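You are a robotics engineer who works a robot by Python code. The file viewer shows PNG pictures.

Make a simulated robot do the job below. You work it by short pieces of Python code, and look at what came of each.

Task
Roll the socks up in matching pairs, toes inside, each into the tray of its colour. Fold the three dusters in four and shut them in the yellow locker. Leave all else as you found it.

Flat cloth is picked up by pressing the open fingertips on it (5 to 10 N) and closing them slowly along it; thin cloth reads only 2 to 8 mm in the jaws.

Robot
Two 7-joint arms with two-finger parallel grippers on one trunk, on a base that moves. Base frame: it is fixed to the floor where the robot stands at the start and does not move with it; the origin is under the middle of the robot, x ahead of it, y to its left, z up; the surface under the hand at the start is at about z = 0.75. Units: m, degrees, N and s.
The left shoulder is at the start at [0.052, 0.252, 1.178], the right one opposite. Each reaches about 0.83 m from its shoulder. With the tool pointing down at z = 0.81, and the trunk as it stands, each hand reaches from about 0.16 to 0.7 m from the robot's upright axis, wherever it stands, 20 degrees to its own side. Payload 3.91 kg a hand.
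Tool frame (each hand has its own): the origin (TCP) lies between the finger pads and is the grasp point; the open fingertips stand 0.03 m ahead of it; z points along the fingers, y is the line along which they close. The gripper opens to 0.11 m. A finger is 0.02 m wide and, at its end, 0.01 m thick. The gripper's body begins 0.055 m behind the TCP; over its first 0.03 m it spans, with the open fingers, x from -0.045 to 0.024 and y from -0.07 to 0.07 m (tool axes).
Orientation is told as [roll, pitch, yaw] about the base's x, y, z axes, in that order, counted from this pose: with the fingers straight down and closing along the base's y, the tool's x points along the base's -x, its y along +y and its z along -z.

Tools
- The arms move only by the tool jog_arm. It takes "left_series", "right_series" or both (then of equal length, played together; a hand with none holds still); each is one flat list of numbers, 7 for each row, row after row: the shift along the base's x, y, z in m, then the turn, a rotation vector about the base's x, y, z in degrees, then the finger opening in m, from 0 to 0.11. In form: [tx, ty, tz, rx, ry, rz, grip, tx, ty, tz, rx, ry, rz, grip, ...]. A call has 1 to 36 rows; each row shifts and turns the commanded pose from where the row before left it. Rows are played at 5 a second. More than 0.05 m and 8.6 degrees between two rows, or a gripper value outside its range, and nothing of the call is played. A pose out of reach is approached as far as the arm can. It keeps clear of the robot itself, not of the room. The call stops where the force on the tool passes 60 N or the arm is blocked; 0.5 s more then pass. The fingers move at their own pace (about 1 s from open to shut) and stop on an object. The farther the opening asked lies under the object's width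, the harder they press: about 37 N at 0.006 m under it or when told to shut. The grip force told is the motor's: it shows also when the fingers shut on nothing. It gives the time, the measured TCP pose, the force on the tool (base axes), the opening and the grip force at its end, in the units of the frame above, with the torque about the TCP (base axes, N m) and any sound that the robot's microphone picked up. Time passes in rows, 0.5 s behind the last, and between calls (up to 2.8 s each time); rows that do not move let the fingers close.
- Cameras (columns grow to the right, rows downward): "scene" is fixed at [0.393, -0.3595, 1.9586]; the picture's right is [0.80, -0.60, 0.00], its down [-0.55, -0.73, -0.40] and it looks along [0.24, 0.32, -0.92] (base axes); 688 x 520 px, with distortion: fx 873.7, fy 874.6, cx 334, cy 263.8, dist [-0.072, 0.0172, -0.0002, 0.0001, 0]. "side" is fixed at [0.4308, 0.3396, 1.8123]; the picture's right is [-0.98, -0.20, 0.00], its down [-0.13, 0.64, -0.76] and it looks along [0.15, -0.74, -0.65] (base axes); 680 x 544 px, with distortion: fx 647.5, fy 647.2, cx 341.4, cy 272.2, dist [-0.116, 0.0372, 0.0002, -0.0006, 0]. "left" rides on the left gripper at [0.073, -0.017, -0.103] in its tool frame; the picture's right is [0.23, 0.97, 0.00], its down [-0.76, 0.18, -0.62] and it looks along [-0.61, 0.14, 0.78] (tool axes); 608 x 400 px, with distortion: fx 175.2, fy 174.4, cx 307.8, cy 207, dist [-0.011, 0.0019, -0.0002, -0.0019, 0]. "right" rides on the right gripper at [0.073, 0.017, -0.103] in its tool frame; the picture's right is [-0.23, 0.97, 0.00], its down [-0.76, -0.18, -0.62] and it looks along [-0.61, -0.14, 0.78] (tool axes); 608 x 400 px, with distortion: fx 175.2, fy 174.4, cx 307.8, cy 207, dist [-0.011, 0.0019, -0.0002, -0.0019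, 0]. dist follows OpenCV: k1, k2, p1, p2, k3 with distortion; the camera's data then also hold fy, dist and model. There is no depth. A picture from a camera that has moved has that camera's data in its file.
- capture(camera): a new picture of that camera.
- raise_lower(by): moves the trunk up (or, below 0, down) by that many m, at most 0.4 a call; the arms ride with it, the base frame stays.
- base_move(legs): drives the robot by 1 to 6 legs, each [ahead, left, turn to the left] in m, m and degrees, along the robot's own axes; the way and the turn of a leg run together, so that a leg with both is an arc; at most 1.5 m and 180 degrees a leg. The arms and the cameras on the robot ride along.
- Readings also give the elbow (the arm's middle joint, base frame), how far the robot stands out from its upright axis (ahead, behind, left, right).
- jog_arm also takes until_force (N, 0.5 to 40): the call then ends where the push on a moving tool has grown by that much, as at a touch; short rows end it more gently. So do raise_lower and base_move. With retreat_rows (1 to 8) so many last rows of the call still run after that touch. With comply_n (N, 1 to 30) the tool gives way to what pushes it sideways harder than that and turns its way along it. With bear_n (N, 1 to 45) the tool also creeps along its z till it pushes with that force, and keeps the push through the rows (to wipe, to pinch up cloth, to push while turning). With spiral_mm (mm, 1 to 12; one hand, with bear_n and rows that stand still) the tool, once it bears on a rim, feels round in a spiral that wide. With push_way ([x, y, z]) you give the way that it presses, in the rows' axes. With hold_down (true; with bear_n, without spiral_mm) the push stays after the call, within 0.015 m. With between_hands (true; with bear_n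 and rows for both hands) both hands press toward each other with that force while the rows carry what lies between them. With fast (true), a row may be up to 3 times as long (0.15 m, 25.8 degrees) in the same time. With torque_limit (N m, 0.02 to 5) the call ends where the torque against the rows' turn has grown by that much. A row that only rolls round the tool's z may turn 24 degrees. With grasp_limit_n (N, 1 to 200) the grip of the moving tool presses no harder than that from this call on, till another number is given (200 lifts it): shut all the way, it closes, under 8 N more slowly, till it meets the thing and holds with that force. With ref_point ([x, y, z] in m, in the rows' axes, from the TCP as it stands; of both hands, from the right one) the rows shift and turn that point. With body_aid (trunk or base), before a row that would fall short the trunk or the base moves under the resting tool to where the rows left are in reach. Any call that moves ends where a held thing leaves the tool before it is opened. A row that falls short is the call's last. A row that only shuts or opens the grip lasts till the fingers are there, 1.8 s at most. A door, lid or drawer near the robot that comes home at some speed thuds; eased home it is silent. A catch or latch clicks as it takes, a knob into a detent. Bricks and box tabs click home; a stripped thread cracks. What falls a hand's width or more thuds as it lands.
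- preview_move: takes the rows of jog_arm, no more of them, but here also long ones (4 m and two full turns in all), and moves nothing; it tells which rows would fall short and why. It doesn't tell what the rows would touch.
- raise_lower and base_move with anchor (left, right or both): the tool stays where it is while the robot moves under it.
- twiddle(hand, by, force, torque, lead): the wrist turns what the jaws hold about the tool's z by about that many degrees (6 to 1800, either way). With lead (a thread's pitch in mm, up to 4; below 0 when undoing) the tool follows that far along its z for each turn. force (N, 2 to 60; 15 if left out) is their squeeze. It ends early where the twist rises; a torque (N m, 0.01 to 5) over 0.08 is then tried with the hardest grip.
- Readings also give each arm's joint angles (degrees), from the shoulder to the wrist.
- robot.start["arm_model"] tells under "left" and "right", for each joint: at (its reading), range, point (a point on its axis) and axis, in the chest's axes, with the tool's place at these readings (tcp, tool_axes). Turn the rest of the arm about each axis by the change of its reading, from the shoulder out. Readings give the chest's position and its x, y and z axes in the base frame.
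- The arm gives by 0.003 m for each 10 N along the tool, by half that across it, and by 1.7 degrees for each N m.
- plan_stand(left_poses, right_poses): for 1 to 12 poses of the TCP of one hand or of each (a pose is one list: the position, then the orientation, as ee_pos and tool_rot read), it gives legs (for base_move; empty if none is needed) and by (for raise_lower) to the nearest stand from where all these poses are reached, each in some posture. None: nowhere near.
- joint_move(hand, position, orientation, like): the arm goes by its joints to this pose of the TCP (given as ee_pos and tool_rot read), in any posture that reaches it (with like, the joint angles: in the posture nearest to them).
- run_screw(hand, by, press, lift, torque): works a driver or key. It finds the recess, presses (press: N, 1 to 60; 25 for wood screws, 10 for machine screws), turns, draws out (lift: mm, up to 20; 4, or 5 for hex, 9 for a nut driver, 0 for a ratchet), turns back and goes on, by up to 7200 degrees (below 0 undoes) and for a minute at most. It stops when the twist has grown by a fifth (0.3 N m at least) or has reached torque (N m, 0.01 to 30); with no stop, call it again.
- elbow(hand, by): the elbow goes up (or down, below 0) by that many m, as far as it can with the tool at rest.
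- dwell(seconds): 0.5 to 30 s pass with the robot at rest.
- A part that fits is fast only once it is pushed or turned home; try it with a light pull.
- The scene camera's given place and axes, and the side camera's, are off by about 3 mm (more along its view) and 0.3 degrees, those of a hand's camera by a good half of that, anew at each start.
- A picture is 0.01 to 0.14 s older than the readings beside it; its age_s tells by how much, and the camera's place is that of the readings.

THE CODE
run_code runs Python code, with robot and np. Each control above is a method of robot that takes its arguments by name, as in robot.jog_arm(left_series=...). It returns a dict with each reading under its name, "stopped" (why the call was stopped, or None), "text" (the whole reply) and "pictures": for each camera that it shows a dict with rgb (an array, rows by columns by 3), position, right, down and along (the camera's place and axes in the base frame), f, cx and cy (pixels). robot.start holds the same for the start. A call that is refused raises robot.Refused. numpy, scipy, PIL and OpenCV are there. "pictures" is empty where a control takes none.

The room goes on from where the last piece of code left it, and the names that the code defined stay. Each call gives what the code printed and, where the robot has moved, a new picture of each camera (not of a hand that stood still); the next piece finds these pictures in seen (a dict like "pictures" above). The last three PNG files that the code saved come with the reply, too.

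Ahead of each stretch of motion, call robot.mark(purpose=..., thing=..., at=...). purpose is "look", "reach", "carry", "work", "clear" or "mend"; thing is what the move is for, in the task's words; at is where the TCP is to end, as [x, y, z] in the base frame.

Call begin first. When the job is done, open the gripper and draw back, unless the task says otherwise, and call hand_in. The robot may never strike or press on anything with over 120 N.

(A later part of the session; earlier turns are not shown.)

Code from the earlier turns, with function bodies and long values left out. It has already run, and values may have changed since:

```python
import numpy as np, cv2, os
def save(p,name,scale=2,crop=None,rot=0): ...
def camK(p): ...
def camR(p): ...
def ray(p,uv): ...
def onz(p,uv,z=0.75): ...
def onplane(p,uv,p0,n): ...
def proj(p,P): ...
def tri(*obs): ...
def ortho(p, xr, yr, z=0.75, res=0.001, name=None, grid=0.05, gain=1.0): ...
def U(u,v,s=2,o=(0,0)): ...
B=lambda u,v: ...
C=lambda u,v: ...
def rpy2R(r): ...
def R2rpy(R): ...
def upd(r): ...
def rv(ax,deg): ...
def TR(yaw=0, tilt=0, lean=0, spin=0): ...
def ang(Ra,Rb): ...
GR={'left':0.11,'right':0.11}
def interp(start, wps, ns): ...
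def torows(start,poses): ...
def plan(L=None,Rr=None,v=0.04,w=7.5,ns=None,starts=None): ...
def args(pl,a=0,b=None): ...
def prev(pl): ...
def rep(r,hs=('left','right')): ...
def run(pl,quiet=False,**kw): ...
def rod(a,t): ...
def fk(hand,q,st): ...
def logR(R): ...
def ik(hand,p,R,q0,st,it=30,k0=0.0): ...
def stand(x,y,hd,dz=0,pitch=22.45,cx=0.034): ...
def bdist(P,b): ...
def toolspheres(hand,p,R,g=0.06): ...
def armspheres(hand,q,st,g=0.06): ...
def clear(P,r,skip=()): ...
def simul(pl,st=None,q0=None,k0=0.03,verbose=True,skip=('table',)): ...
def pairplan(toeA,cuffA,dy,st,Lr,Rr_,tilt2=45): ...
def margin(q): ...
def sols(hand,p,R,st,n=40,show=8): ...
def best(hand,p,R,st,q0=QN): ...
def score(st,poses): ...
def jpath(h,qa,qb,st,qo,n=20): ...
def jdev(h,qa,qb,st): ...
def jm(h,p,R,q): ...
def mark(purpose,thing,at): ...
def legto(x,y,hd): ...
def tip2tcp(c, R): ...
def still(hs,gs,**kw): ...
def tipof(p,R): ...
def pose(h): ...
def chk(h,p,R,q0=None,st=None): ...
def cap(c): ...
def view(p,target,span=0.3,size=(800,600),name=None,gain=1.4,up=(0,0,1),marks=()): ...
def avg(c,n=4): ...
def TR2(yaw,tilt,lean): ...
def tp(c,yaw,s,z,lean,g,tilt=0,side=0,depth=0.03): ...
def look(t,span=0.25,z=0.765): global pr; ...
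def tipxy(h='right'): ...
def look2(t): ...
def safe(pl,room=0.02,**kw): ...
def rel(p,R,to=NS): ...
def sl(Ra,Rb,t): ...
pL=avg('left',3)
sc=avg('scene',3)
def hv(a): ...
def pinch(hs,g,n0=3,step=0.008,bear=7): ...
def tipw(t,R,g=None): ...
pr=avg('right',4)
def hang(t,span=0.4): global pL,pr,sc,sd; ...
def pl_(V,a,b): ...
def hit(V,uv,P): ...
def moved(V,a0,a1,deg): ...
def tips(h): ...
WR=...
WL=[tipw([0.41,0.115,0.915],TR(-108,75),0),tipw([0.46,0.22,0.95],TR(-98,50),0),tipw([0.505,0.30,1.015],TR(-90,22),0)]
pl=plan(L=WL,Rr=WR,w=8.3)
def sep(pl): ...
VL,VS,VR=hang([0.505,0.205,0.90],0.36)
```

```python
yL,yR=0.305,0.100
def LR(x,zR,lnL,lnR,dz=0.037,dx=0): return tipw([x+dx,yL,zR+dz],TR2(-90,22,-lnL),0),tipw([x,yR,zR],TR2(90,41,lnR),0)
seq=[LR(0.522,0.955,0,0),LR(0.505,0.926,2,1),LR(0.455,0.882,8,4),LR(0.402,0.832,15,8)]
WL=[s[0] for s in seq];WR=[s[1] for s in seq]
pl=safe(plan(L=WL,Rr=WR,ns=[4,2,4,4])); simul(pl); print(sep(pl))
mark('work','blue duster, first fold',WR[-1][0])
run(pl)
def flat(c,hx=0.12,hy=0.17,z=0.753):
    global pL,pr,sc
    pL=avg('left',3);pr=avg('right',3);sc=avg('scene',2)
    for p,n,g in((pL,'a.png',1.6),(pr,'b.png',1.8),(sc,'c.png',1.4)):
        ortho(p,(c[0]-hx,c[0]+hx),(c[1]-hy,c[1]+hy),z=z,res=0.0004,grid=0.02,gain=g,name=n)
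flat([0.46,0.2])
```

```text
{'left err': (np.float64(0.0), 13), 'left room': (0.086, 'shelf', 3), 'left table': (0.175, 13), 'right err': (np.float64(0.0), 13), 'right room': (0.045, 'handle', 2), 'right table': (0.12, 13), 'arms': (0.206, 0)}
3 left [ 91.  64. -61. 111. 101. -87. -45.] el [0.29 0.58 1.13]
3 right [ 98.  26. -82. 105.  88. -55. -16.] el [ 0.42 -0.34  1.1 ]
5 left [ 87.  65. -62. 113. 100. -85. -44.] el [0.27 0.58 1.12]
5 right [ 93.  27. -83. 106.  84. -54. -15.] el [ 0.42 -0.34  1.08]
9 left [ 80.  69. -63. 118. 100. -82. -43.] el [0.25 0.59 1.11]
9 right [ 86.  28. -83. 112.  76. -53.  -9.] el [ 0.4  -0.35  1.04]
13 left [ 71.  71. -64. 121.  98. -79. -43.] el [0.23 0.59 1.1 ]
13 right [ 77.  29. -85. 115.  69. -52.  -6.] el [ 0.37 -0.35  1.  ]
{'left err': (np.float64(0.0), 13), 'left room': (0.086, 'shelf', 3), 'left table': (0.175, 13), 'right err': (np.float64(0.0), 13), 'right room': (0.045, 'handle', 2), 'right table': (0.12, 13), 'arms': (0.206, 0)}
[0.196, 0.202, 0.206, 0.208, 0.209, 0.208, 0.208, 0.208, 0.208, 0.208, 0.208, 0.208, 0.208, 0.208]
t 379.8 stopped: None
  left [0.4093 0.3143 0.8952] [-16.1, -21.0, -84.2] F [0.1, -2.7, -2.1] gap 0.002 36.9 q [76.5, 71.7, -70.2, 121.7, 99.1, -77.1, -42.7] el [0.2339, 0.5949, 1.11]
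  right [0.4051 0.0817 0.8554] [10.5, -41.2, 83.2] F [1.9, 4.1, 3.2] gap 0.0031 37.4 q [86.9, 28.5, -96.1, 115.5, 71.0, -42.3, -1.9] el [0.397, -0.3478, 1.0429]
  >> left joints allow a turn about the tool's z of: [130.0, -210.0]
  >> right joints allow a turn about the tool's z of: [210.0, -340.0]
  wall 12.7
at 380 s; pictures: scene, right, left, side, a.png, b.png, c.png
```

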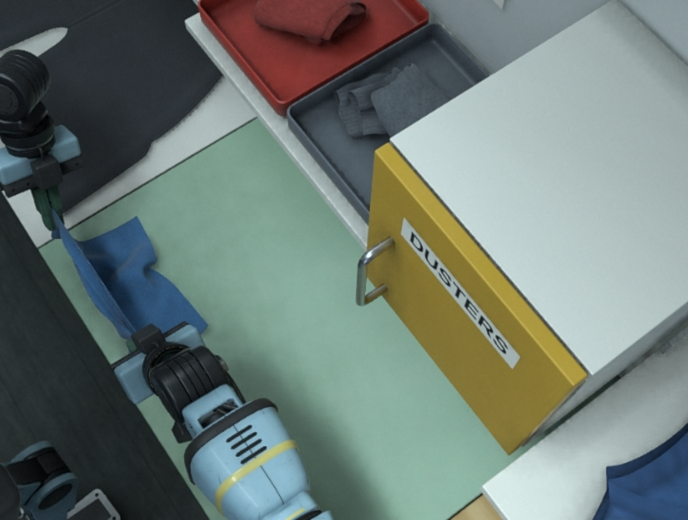

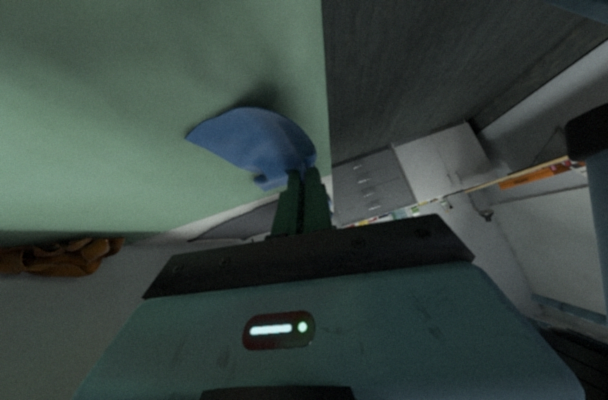

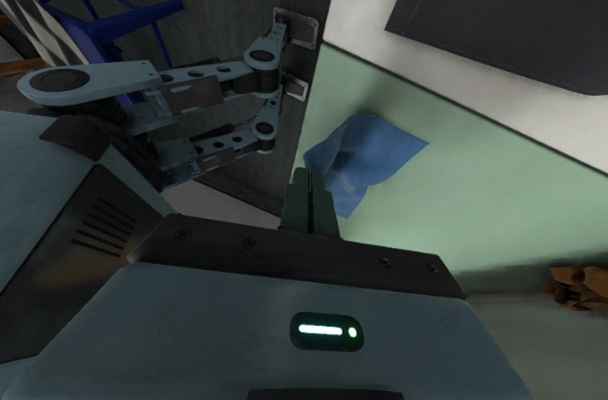

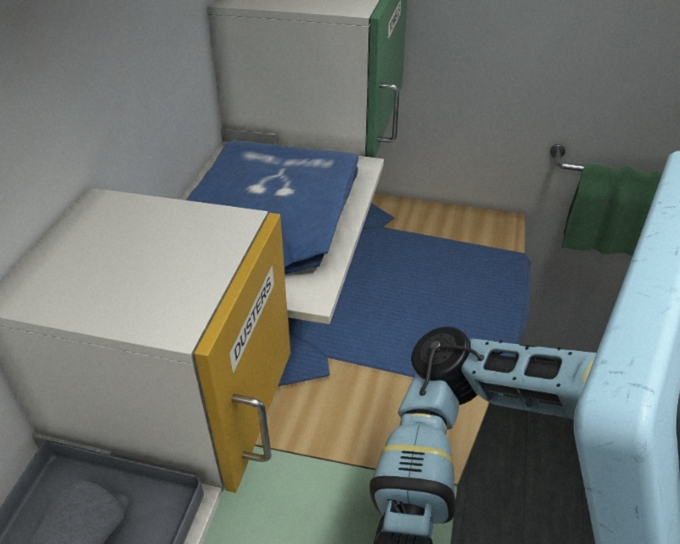

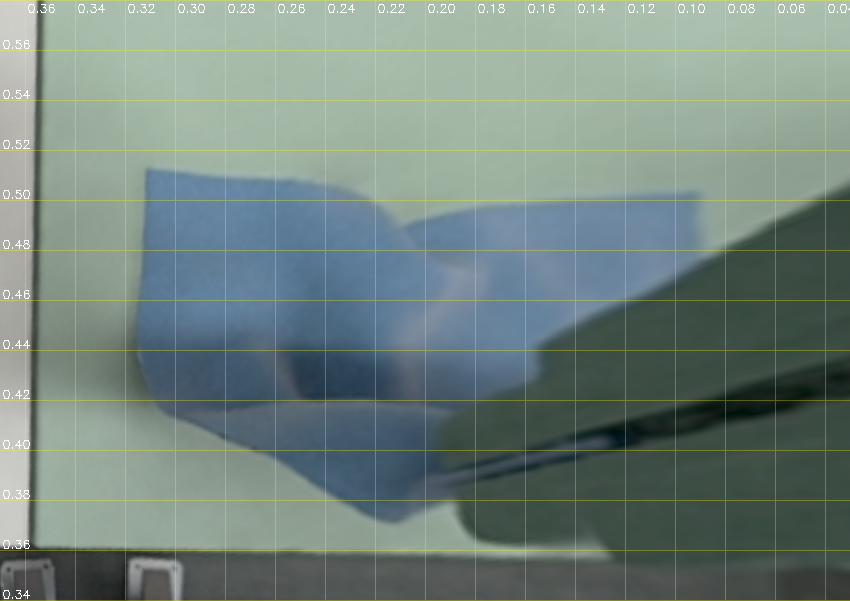

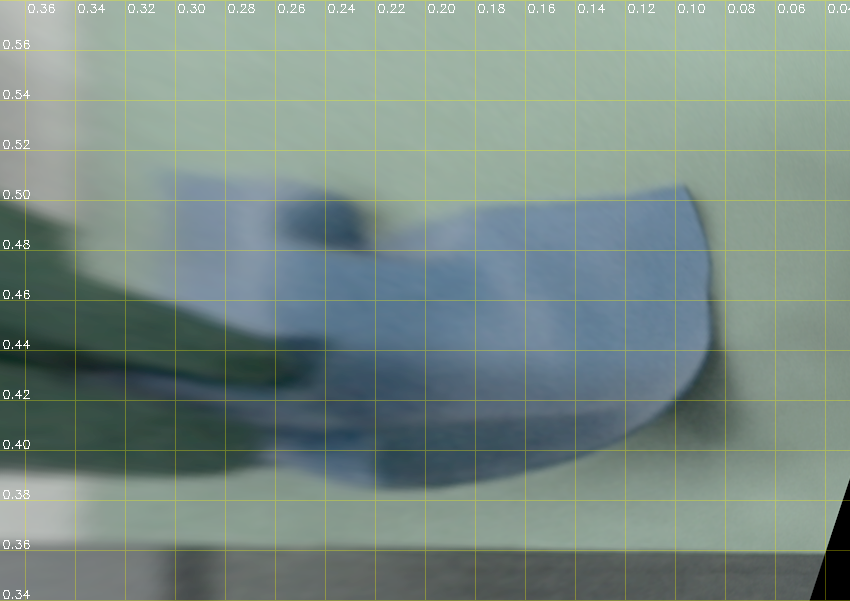

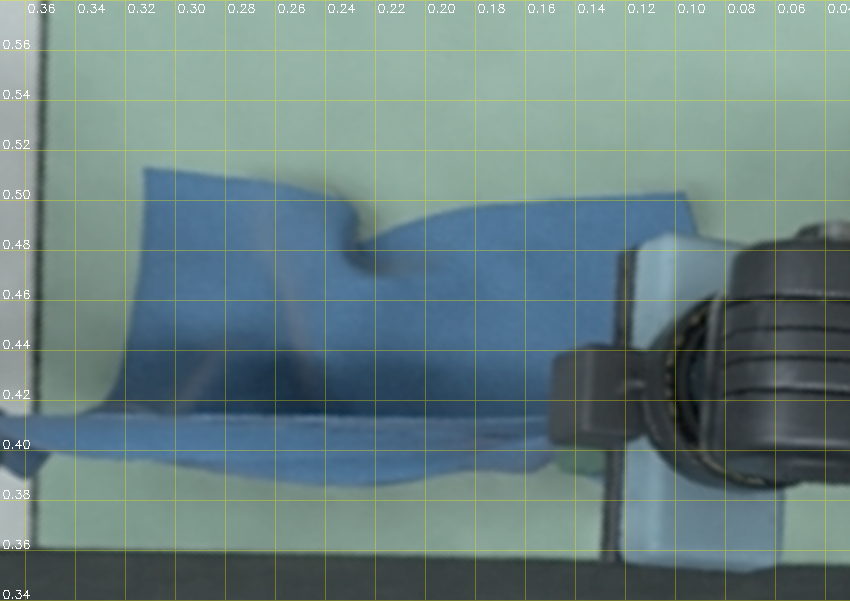

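```python
yL,yR=0.303,0.101
WL=[tipw([0.432,yL,0.828],TR2(-90,22,-28),0),tipw([0.466,yL,0.79],TR2(-90,22,-38),0),tipw([0.487,yL,0.769],TR2(-90,22,-42),0)]
WR=[tipw([0.409,yR,0.80],TR2(90,41,11),0),tipw([0.426,yR,0.778],TR2(90,41,12),0),tipw([0.441,yR,0.768],TR2(90,41,12),0)]
pl=plan(L=WL,Rr=WR,ns=[3,3,2]); simul(pl); print(sep(pl))
```

```text
2 left [ 75.  60. -71. 102. 104. -87. -48.] el [0.28 0.56 1.07]
2 right [ 82.  27. -94. 109.  76. -43. -10.] el [ 0.39 -0.34  1.02]
5 left [ 76.  48. -73.  79. 107. -96. -54.] el [0.33 0.51 1.04]
5 right [ 78.  26. -91. 102.  80. -44. -18.] el [ 0.38 -0.33  1.  ]
7 left [  77.   40.  -75.   65.  107. -100.  -60.] el [0.35 0.48 1.03]
7 right [ 77.  25. -89.  98.  82. -45. -22.] el [ 0.38 -0.33  0.99]
{'left err': (np.float64(0.0), 7), 'left room': (0.042, 'lshelf', 6), 'left table': (0.032, 7), 'right err': (np.float64(0.0), 7), 'right room': (0.131, 'rshelf', 0), 'right table': (0.057, 7), 'arms': (0.214, 0)}
[0.205, 0.205, 0.205, 0.205, 0.206, 0.206, 0.207, 0.207]
at 380 s; pictures: none, as the robot has not moved
```

```python
mark('work','blue duster, first fold',WR[-1][0])
run(pl)
pL=avg('left',3);pr=avg('right',3);sc=avg('scene',2)
view(pL,[0.46,0.28,0.76],0.2,size=(800,600),gain=1.8,name='a.png');view(pr,[0.45,0.11,0.76],0.2,size=(800,600),gain=2,name='b.png')
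ortho(sc,(0.34,0.58),(0.03,0.37),z=0.757,res=0.0004,grid=0.02,gain=1.4,name='c.png');
```

```text
t 381.9 stopped: None
  left [0.5054 0.3137 0.7898] [-44.2, -16.1, -75.0] F [-0.6, 0.1, -0.7] gap 0.002 37.4 q [78.6, 40.2, -77.8, 64.8, 108.3, -98.5, -60.3] el [0.353, 0.4801, 1.0328]
  right [0.4464 0.0807 0.7905] [15.6, -39.7, 79.7] F [2.7, 2.7, 2.2] gap 0.0031 36.8 q [82.7, 24.5, -97.0, 98.0, 85.8, -39.3, -21.2] el [0.394, -0.3268, 1.0211]
  >> left joints allow a turn about the tool's z of: [110.0, -240.0]
  >> right joints allow a turn about the tool's z of: [190.0, -150.0]
  wall 9.0
at 382 s; pictures: scene, right, left, side, a.png, b.png, c.png
```

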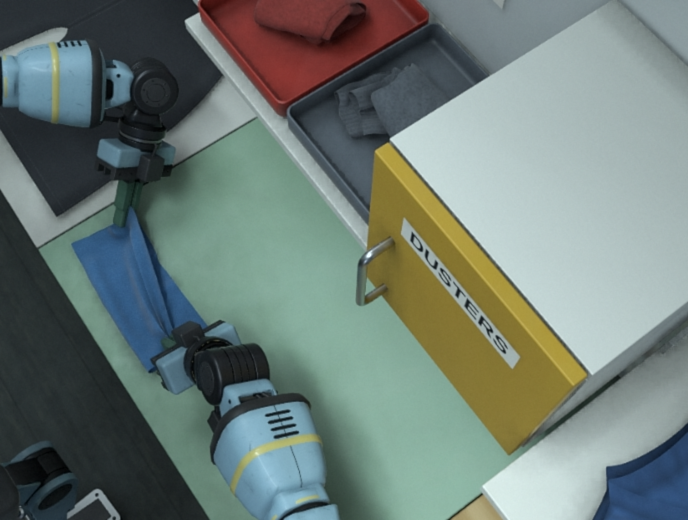

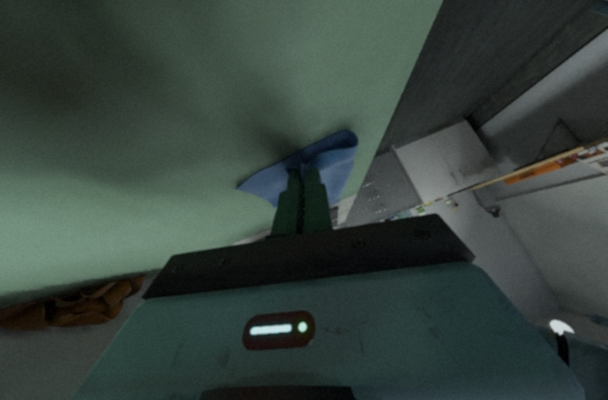

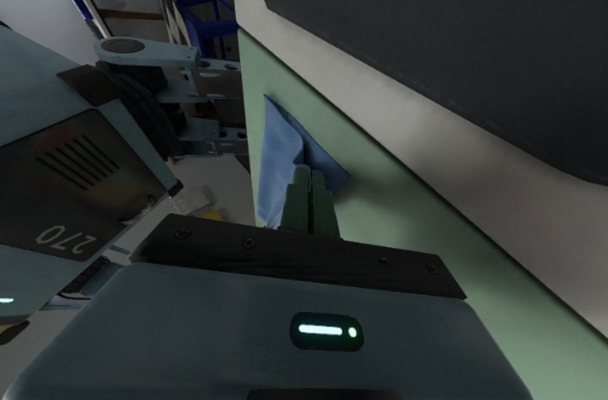

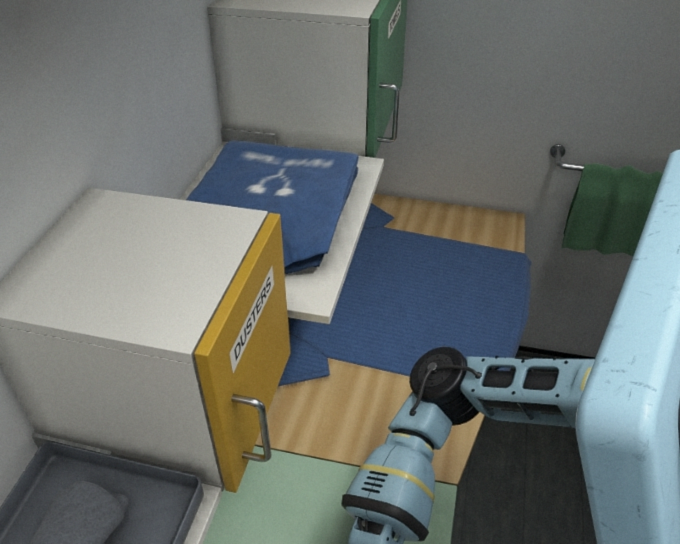

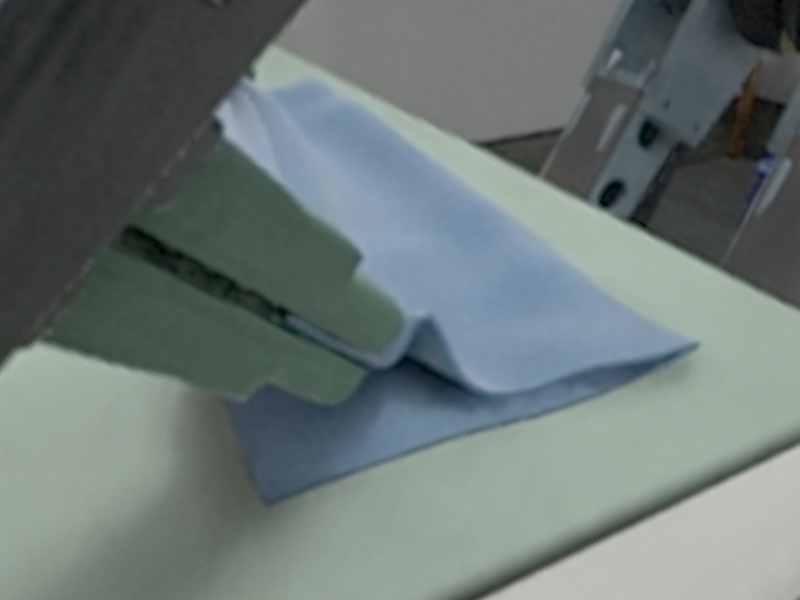

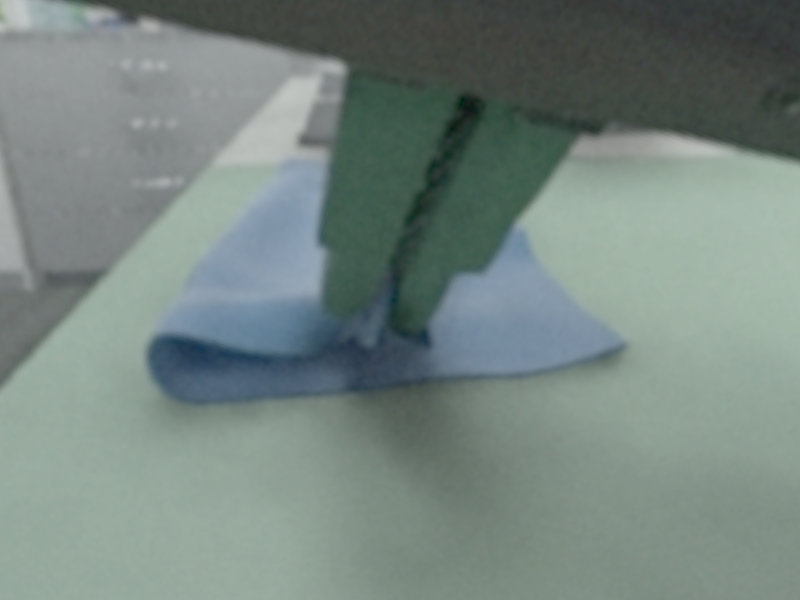

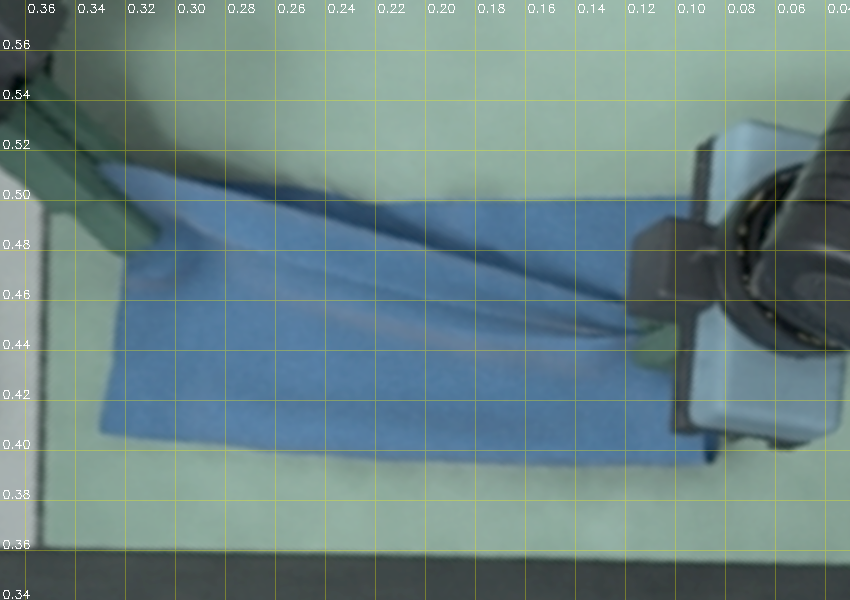

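```python
Va=view(pL,[0.46,0.28,0.76],0.2,size=(800,600));Vb=view(pr,[0.45,0.11,0.76],0.2,size=(800,600))
def poly(V,uvs,P):
    X=np.array([hit(V,uv,P) for uv in uvs]);print(X.round(3),np.linalg.norm(np.diff(X,axis=0),axis=1).sum().round(3))
Y=lambda y:(np.array([0,1.,0]),np.array([0,y,0]));Z=lambda z:(np.array([0,0,1.]),np.array([0,0,z]))
poly(Va,[(268,503),(480,428),(700,345)],Z(0.753))
poly(Va,[(700,345),(590,372),(490,392),(460,375),(430,315),(405,355),(380,366),(290,318)],Y(0.315))
poly(Vb,[(625,345),(520,372),(350,388),(190,401)],Z(0.753))
poly(Vb,[(190,401),(160,385),(150,355),(165,337),(260,355),(325,347),(360,325),(388,275)],Y(0.085))
```

```text
[[0.511 0.322 0.753]
 [0.466 0.324 0.753]
 [0.401 0.324 0.753]] 0.11
[[0.388 0.315 0.743]
 [0.427 0.315 0.748]
 [0.457 0.315 0.753]
 [0.465 0.315 0.761]
 [0.473 0.315 0.778]
 [0.479 0.315 0.77 ]
 [0.484 0.315 0.77 ]
 [0.502 0.315 0.786]] 0.139
[[0.502 0.094 0.753]
 [0.474 0.083 0.753]
 [0.437 0.08  0.753]
 [0.404 0.078 0.753]] 0.101
[[0.402 0.085 0.749]
 [0.396 0.085 0.753]
 [0.395 0.085 0.76 ]
 [0.399 0.085 0.764]
 [0.418 0.085 0.759]
 [0.432 0.085 0.76 ]
 [0.439 0.085 0.765]
 [0.445 0.085 0.776]] 0.075
at 382 s; pictures: none, as the robot has not moved
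```

```python
WL=[tipw([0.499,yL,0.777],TR2(-90,22,-42),0.022),tipw([0.53,yL+0.008,0.797],TR2(-90,22,-40),0.03),tipw([0.55,yL+0.01,0.86],TR2(-80,22,-20),0.04)]
WR=[tipw([0.455,yR,0.768],TR2(90,41,8),0.026),tipw([0.472,yR,0.769],TR2(90,41,5),0.056),tipw([0.49,yR-0.04,0.84],TR2(75,41,0),0.056)]
pl=plan(L=WL,Rr=WR,ns=[3,3,3]); simul(pl)
mark('clear','blue duster',WR[-1][0])
run(pl)
flat([0.46,0.2],z=0.757)
```

```text
2 left [  80.   39.  -77.   62.  108. -100.  -61.] el [0.36 0.47 1.04]
2 right [ 80.  25. -94.  98.  81. -41. -22.] el [ 0.39 -0.33  1.01]
5 left [  84.   36.  -77.   56.  108. -103.  -64.] el [0.38 0.46 1.05]
5 right [ 78.  24. -90.  96.  78. -42. -24.] el [ 0.38 -0.33  1.  ]
8 left [ 84.  52. -70.  85. 103. -86. -48.] el [0.33 0.53 1.08]
8 right [ 79.  34. -84. 114.  56. -49.   6.] el [ 0.37 -0.38  1.02]
{'left err': (np.float64(0.0), 8), 'left room': (-0.015, 'lshelf', 6), 'left table': (0.033, 0), 'right err': (np.float64(0.0), 8), 'right room': (0.12, 'handle', 8), 'right table': (0.056, 2), 'arms': (0.213, 1)}
t 384.2 stopped: None
  left [0.5576 0.3275 0.8862] [-21.6, -20.8, -71.9] F [0.4, 1.7, -0.1] gap 0.0398 0.2 q [85.5, 52.9, -71.7, 84.7, 104.2, -85.7, -48.4] el [0.3258, 0.5361, 1.0861]
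  right [0.4839 0.0407 0.8617] [0.5, -40.6, 74.7] F [1.7, -0.7, 1.5] gap 0.056 0.0 q [87.3, 33.9, -92.8, 114.4, 57.2, -43.5, 10.8] el [0.3861, -0.3769, 1.053]
  >> left joints allow a turn about the tool's z of: [120.0, -220.0]
  >> right joints allow a turn about the tool's z of: [210.0, -290.0]
  wall 4.9
at 384 s; pictures: scene, right, left, side, a.png, b.png, c.png
```

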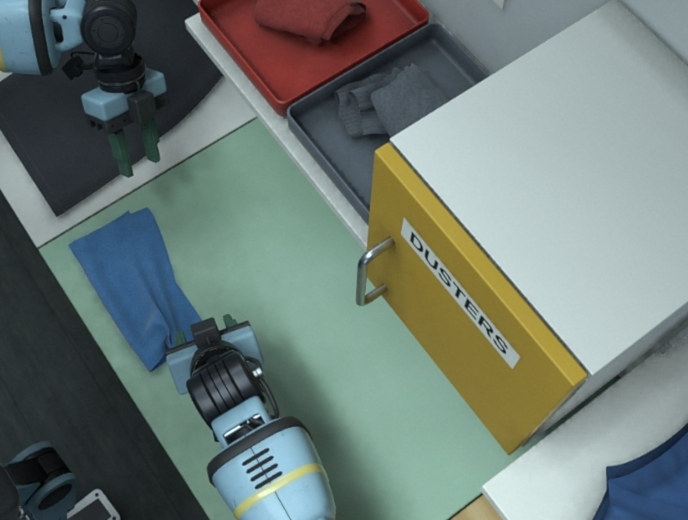

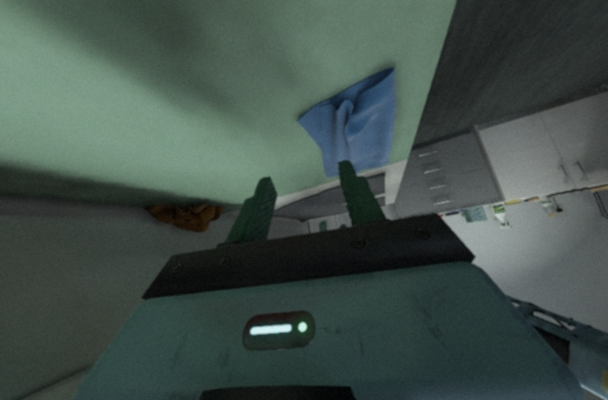

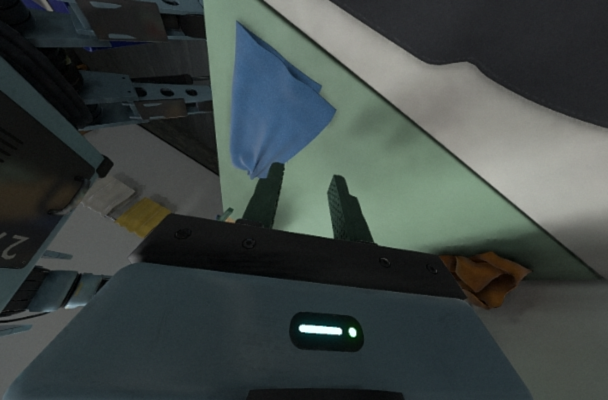

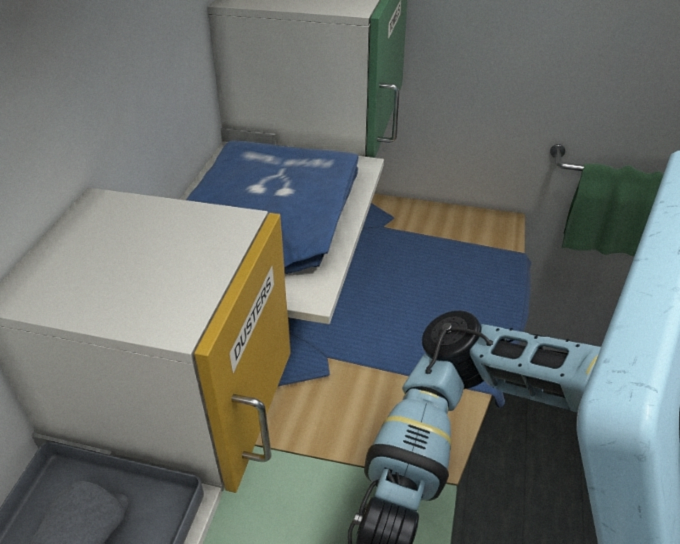

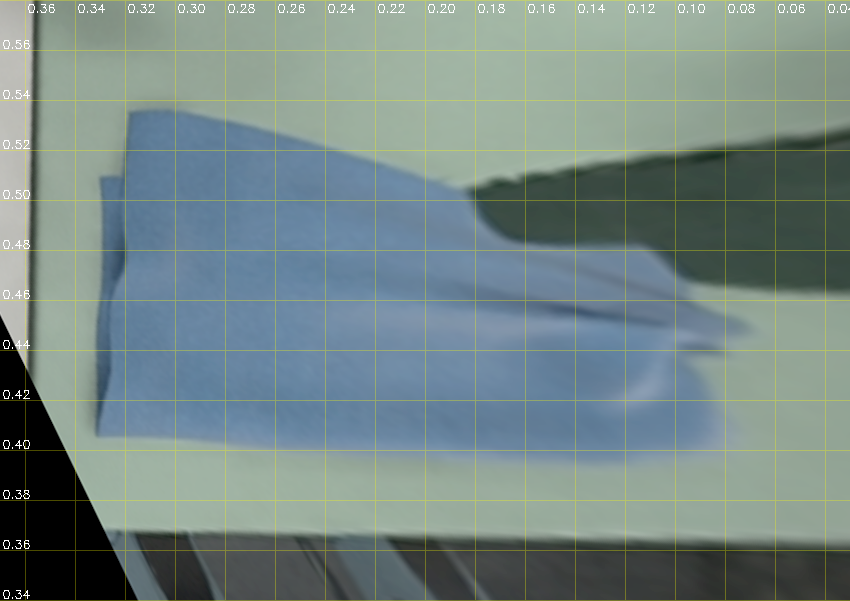

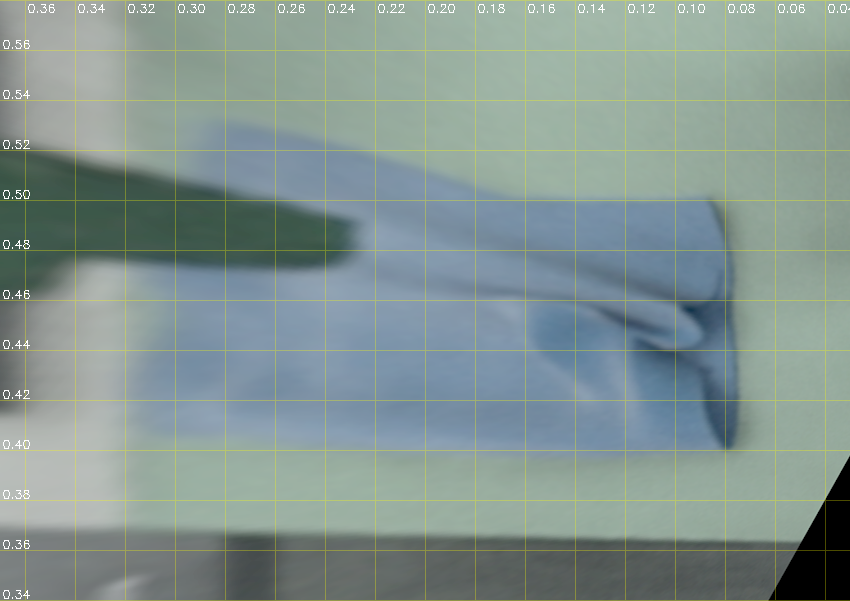

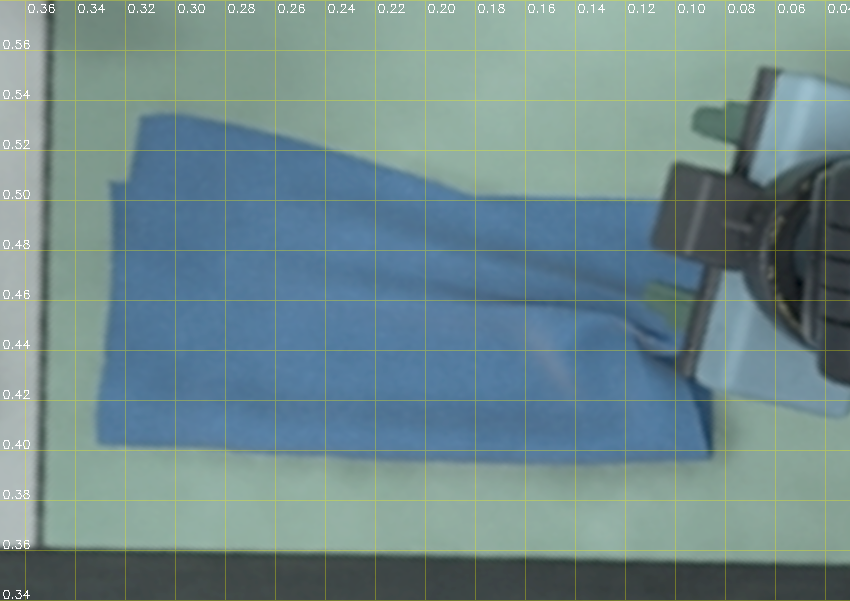

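```python
pr=avg('right',5)
Vb=view(pr,[0.45,0.10,0.76],0.14,size=(900,600),gain=2,name='b.png')
Va=view(pL,[0.45,0.12,0.76],0.16,size=(900,600),gain=1.8,name='a.png')
print(pr['position'])
```

```text
[ 0.4362 -0.073   0.8927]
at 384 s; pictures: b.png, a.png
```

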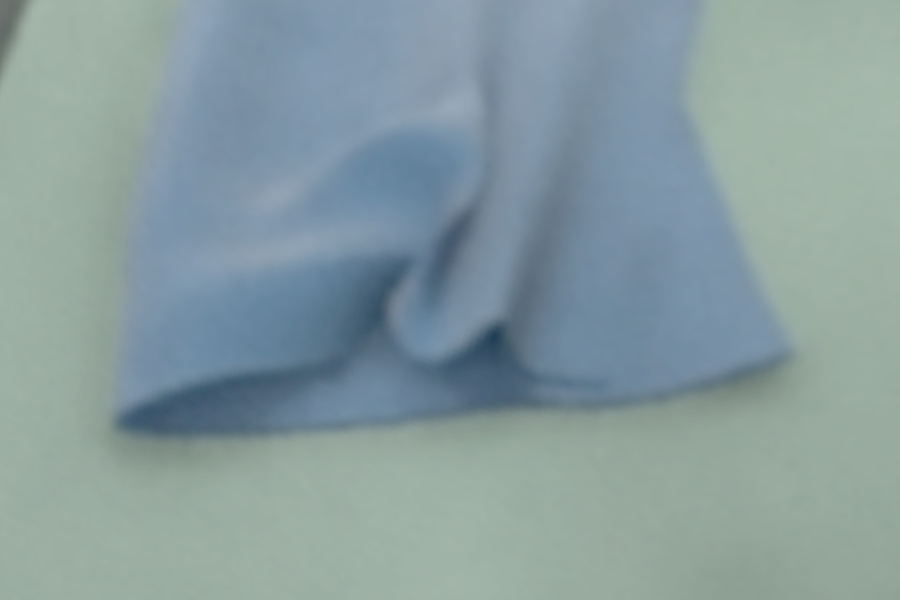

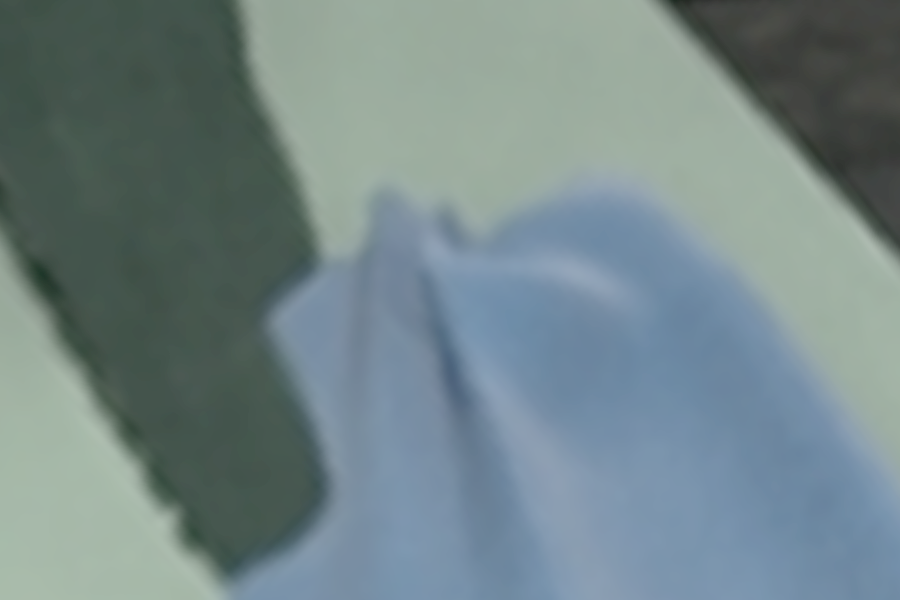

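```python
for uv in((340,360),(425,360),(530,372),(610,383),(790,353)): print(onz(Vb,uv,0.756).round(4))
Rs=TR(90,25)
pS=tip2tcp([0.4445,0.099,0.765],Rs)
WR=[(pS+[0.01,-0.012,0.035],Rs,0.034),(pS,Rs,0.034)]
pl=safe(plan(Rr=WR,ns=[3,2]))
mark('mend','blue duster, pleat at its corner',pS)
run(pl)
pr=avg('right',4);Vb=view(pr,[0.45,0.10,0.76],0.14,size=(900,600),gain=2,name='b.png')
```

```text
[0.4326 0.0916 0.756 ]
[0.4454 0.0906 0.756 ]
[0.461  0.0865 0.756 ]
[0.4725 0.0831 0.756 ]
[0.5011 0.0878 0.756 ]
{'right err': (np.float64(0.0), 4), 'right room': (0.102, 'rshelf', 2), 'right table': (0.09, 4), 'arms': (0.208, 4)}
t 385.6 stopped: None
  right [0.4449 0.0948 0.7963] [0.1, -25.0, 90.3] F [1.0, -0.8, 1.2] gap 0.0342 0.0 q [88.6, 16.9, -100.6, 102.1, 63.8, -53.7, -0.3] el [0.4189, -0.2839, 1.0421]
  >> right joints allow a turn about the tool's z of: [220.0, -220.0]
  wall 1.4
at 386 s; pictures: scene, right, side, b.png
```

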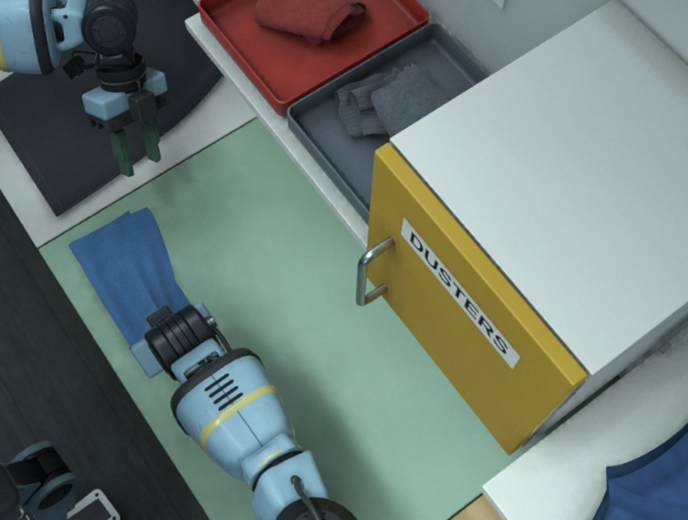

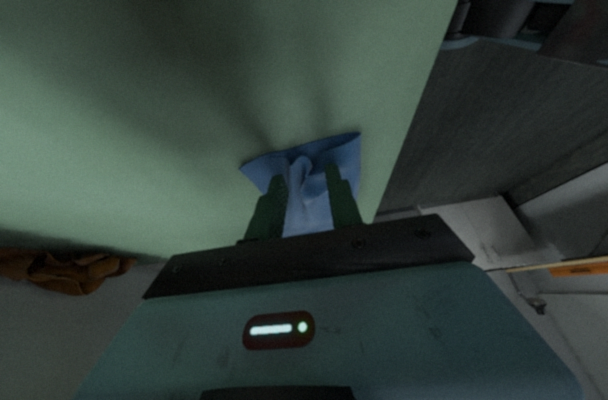

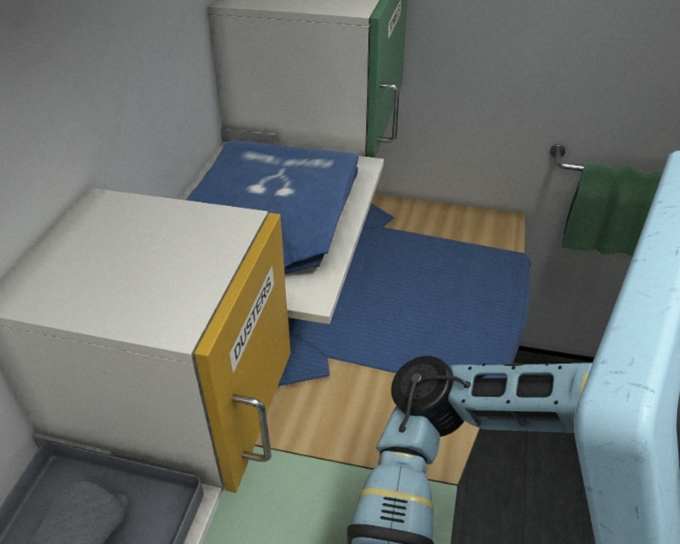

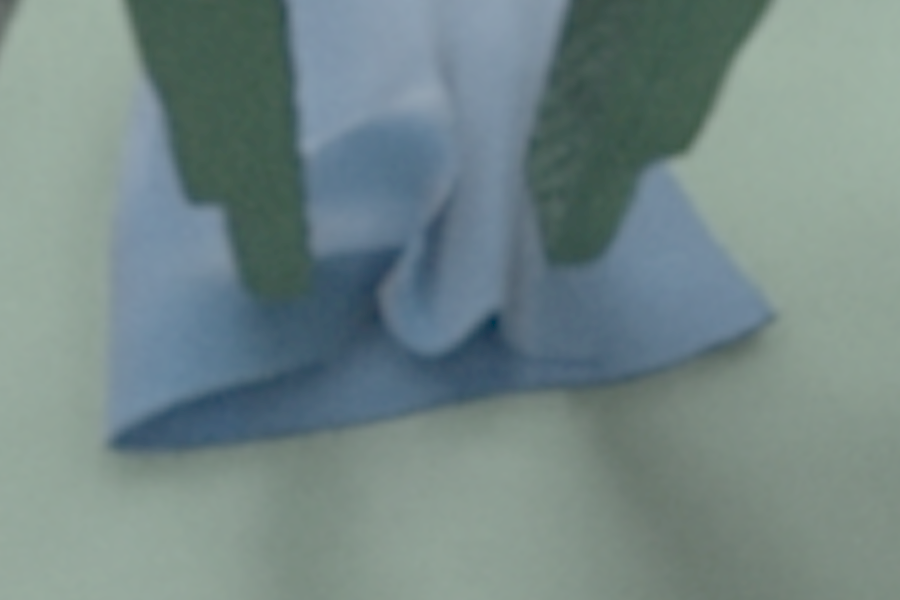

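```python
rows=[[0,0,0,0,0,0,0.034]]*4+[[0.004,0,0,0,0,0,0.034+0.008*(i+1)] for i in range(5)]
r=upd(robot.jog_arm(right_series=[float(x) for w in rows for x in w],bear_n=4,push_way=[0,0,-1]));GR['right']=0.074;rep(r,('right',))
pr=avg('right',4);Vb=view(pr,[0.46,0.10,0.76],0.16,size=(900,600),gain=2,name='b.png')
```

```text
t 387.7 stopped: None
  right [0.4641 0.0949 0.7902] [0.2, -25.0, 90.3] F [0.9, -0.6, 1.3] gap 0.0739 0.0 q [88.5, 16.2, -100.0, 97.8, 66.8, -52.7, -5.0] el [0.42, -0.2801, 1.041]
  >> right joints allow a turn about the tool's z of: [220.0, -190.0]
at 388 s; pictures: scene, right, side, b.png
```

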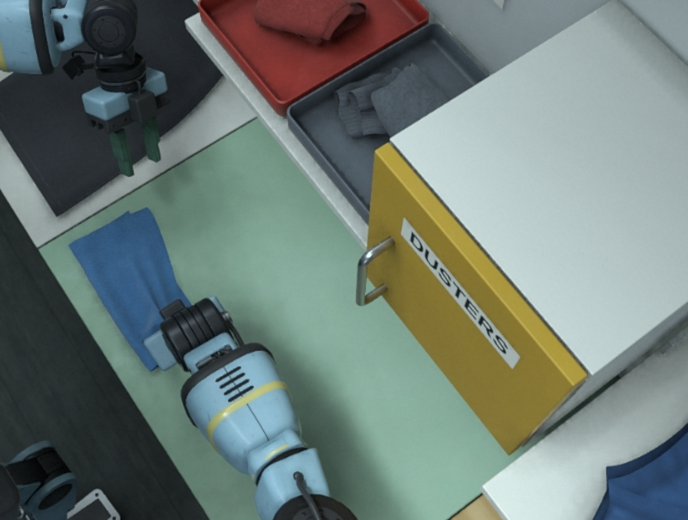

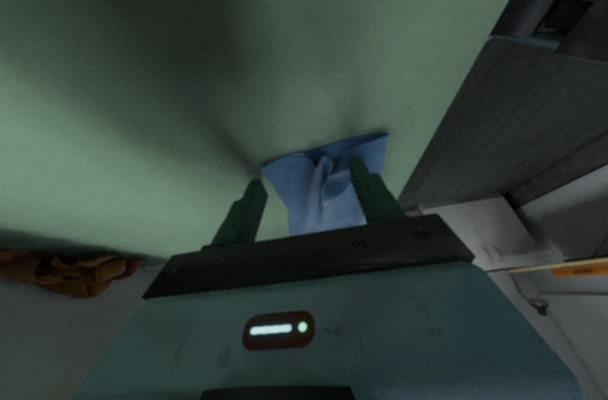

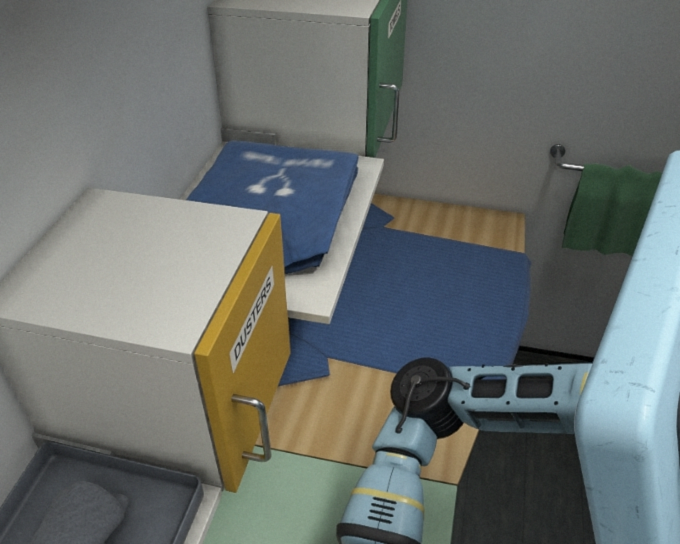

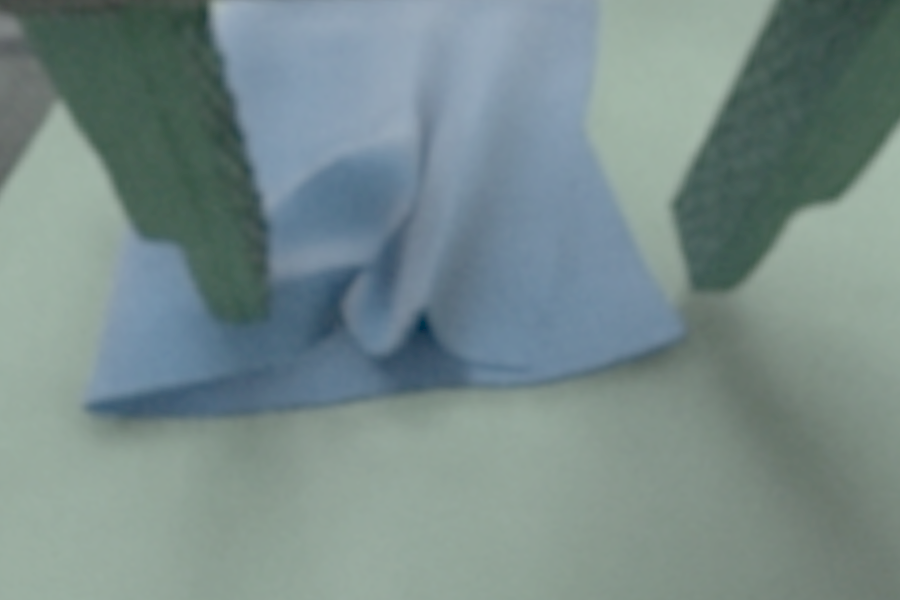

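```python
pS=tip2tcp([0.4445,0.099,0.7535],Rs)
run(plan(Rr=[(pS+[0.004,0,0.009],Rs,0.034),(pS+[0,0,0.006],Rs,0.034),(pS,Rs,0.034)],ns=[2,1,2]))
r=still(('right',),[0.034]*4,bear_n=4,push_way=[0,0,-1])
pr=avg('right',4);Vb=view(pr,[0.46,0.10,0.76],0.16,size=(900,600),gain=2,name='b.png')
```

```text
t 389.1 stopped: None
  right [0.4452 0.0939 0.7847] [0.1, -25.0, 89.8] F [0.9, -0.6, 1.2] gap 0.0339 0.1 q [87.1, 16.8, -100.7, 100.9, 62.6, -53.1, -0.7] el [0.415, -0.284, 1.034]
  >> right joints allow a turn about the tool's z of: [220.0, -220.0]
  wall 3.7
t 390.0 stopped: None
  right [0.445  0.094  0.7838] [0.1, -25.0, 89.9] F [0.6, -0.9, 3.4] gap 0.0339 0.0 q [87.0, 16.8, -100.7, 100.7, 62.5, -53.0, -0.8] el [0.4148, -0.2841, 1.0331]
  >> right joints allow a turn about the tool's z of: [220.0, -220.0]
at 390 s; pictures: scene, right, side, b.png
```

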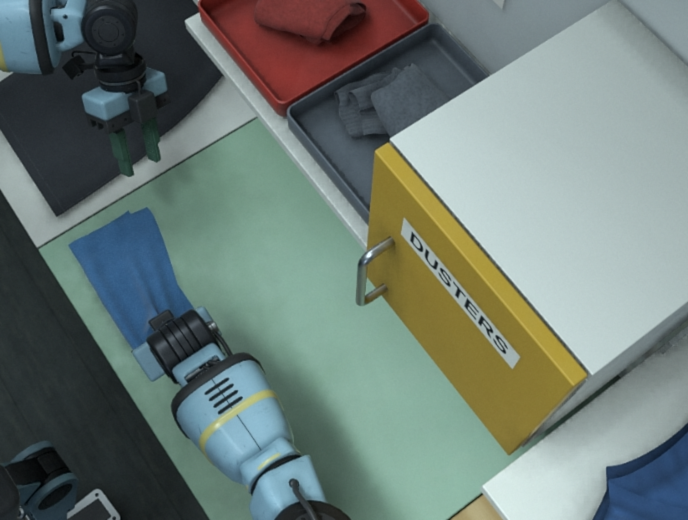

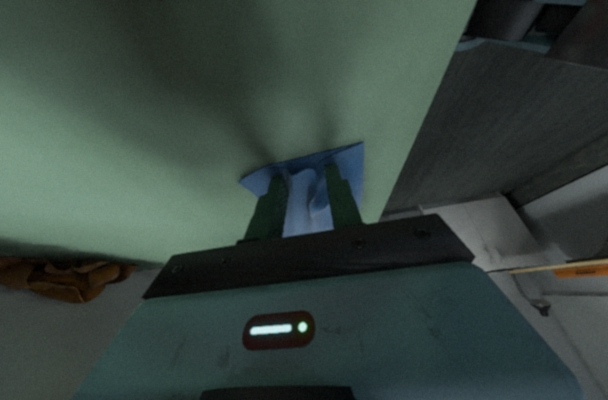

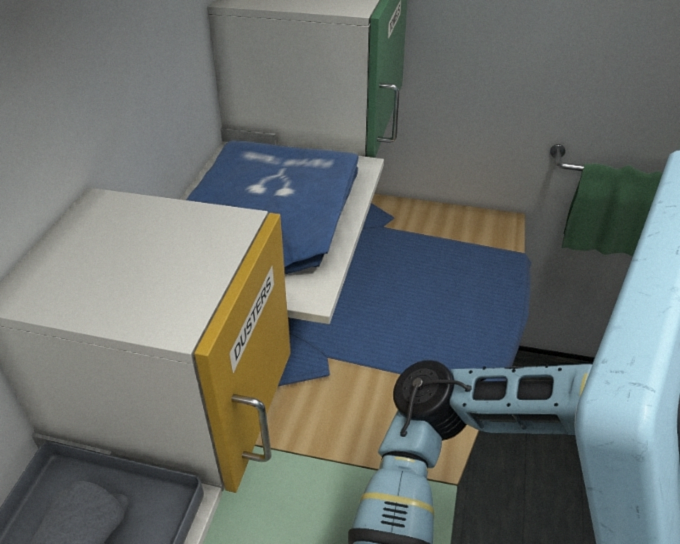

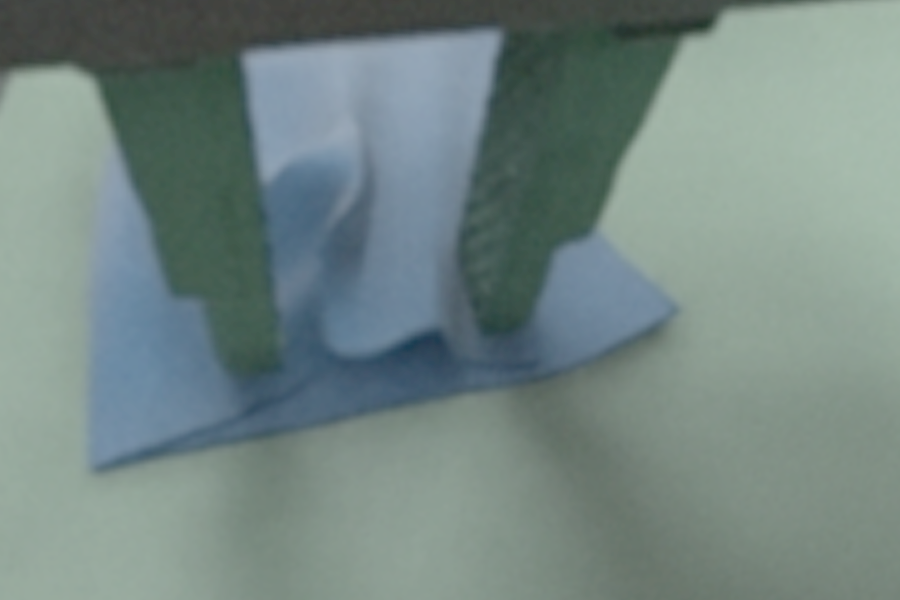

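```python
rows=[[0,0,0,0,0,0,0.034]]*2+[[0.004,0,0,0,0,0,0.034+0.008*(i+1)] for i in range(4)]
r=upd(robot.jog_arm(right_series=[float(x) for w in rows for x in w],bear_n=5,push_way=[0,0,-1]));GR['right']=0.066;rep(r,('right',))
pr=avg('right',4);Vb=view(pr,[0.46,0.10,0.76],0.16,size=(900,600),gain=2,name='b.png')
```

```text
t 391.6 stopped: None
  right [0.4601 0.0943 0.7836] [-0.2, -25.1, 90.1] F [0.1, -0.8, 4.6] gap 0.0658 0.1 q [87.4, 16.4, -100.1, 98.1, 64.6, -52.4, -3.8] el [0.4159, -0.2808, 1.035]
  >> right joints allow a turn about the tool's z of: [220.0, -200.0]
at 392 s; pictures: scene, right, side, b.png
```

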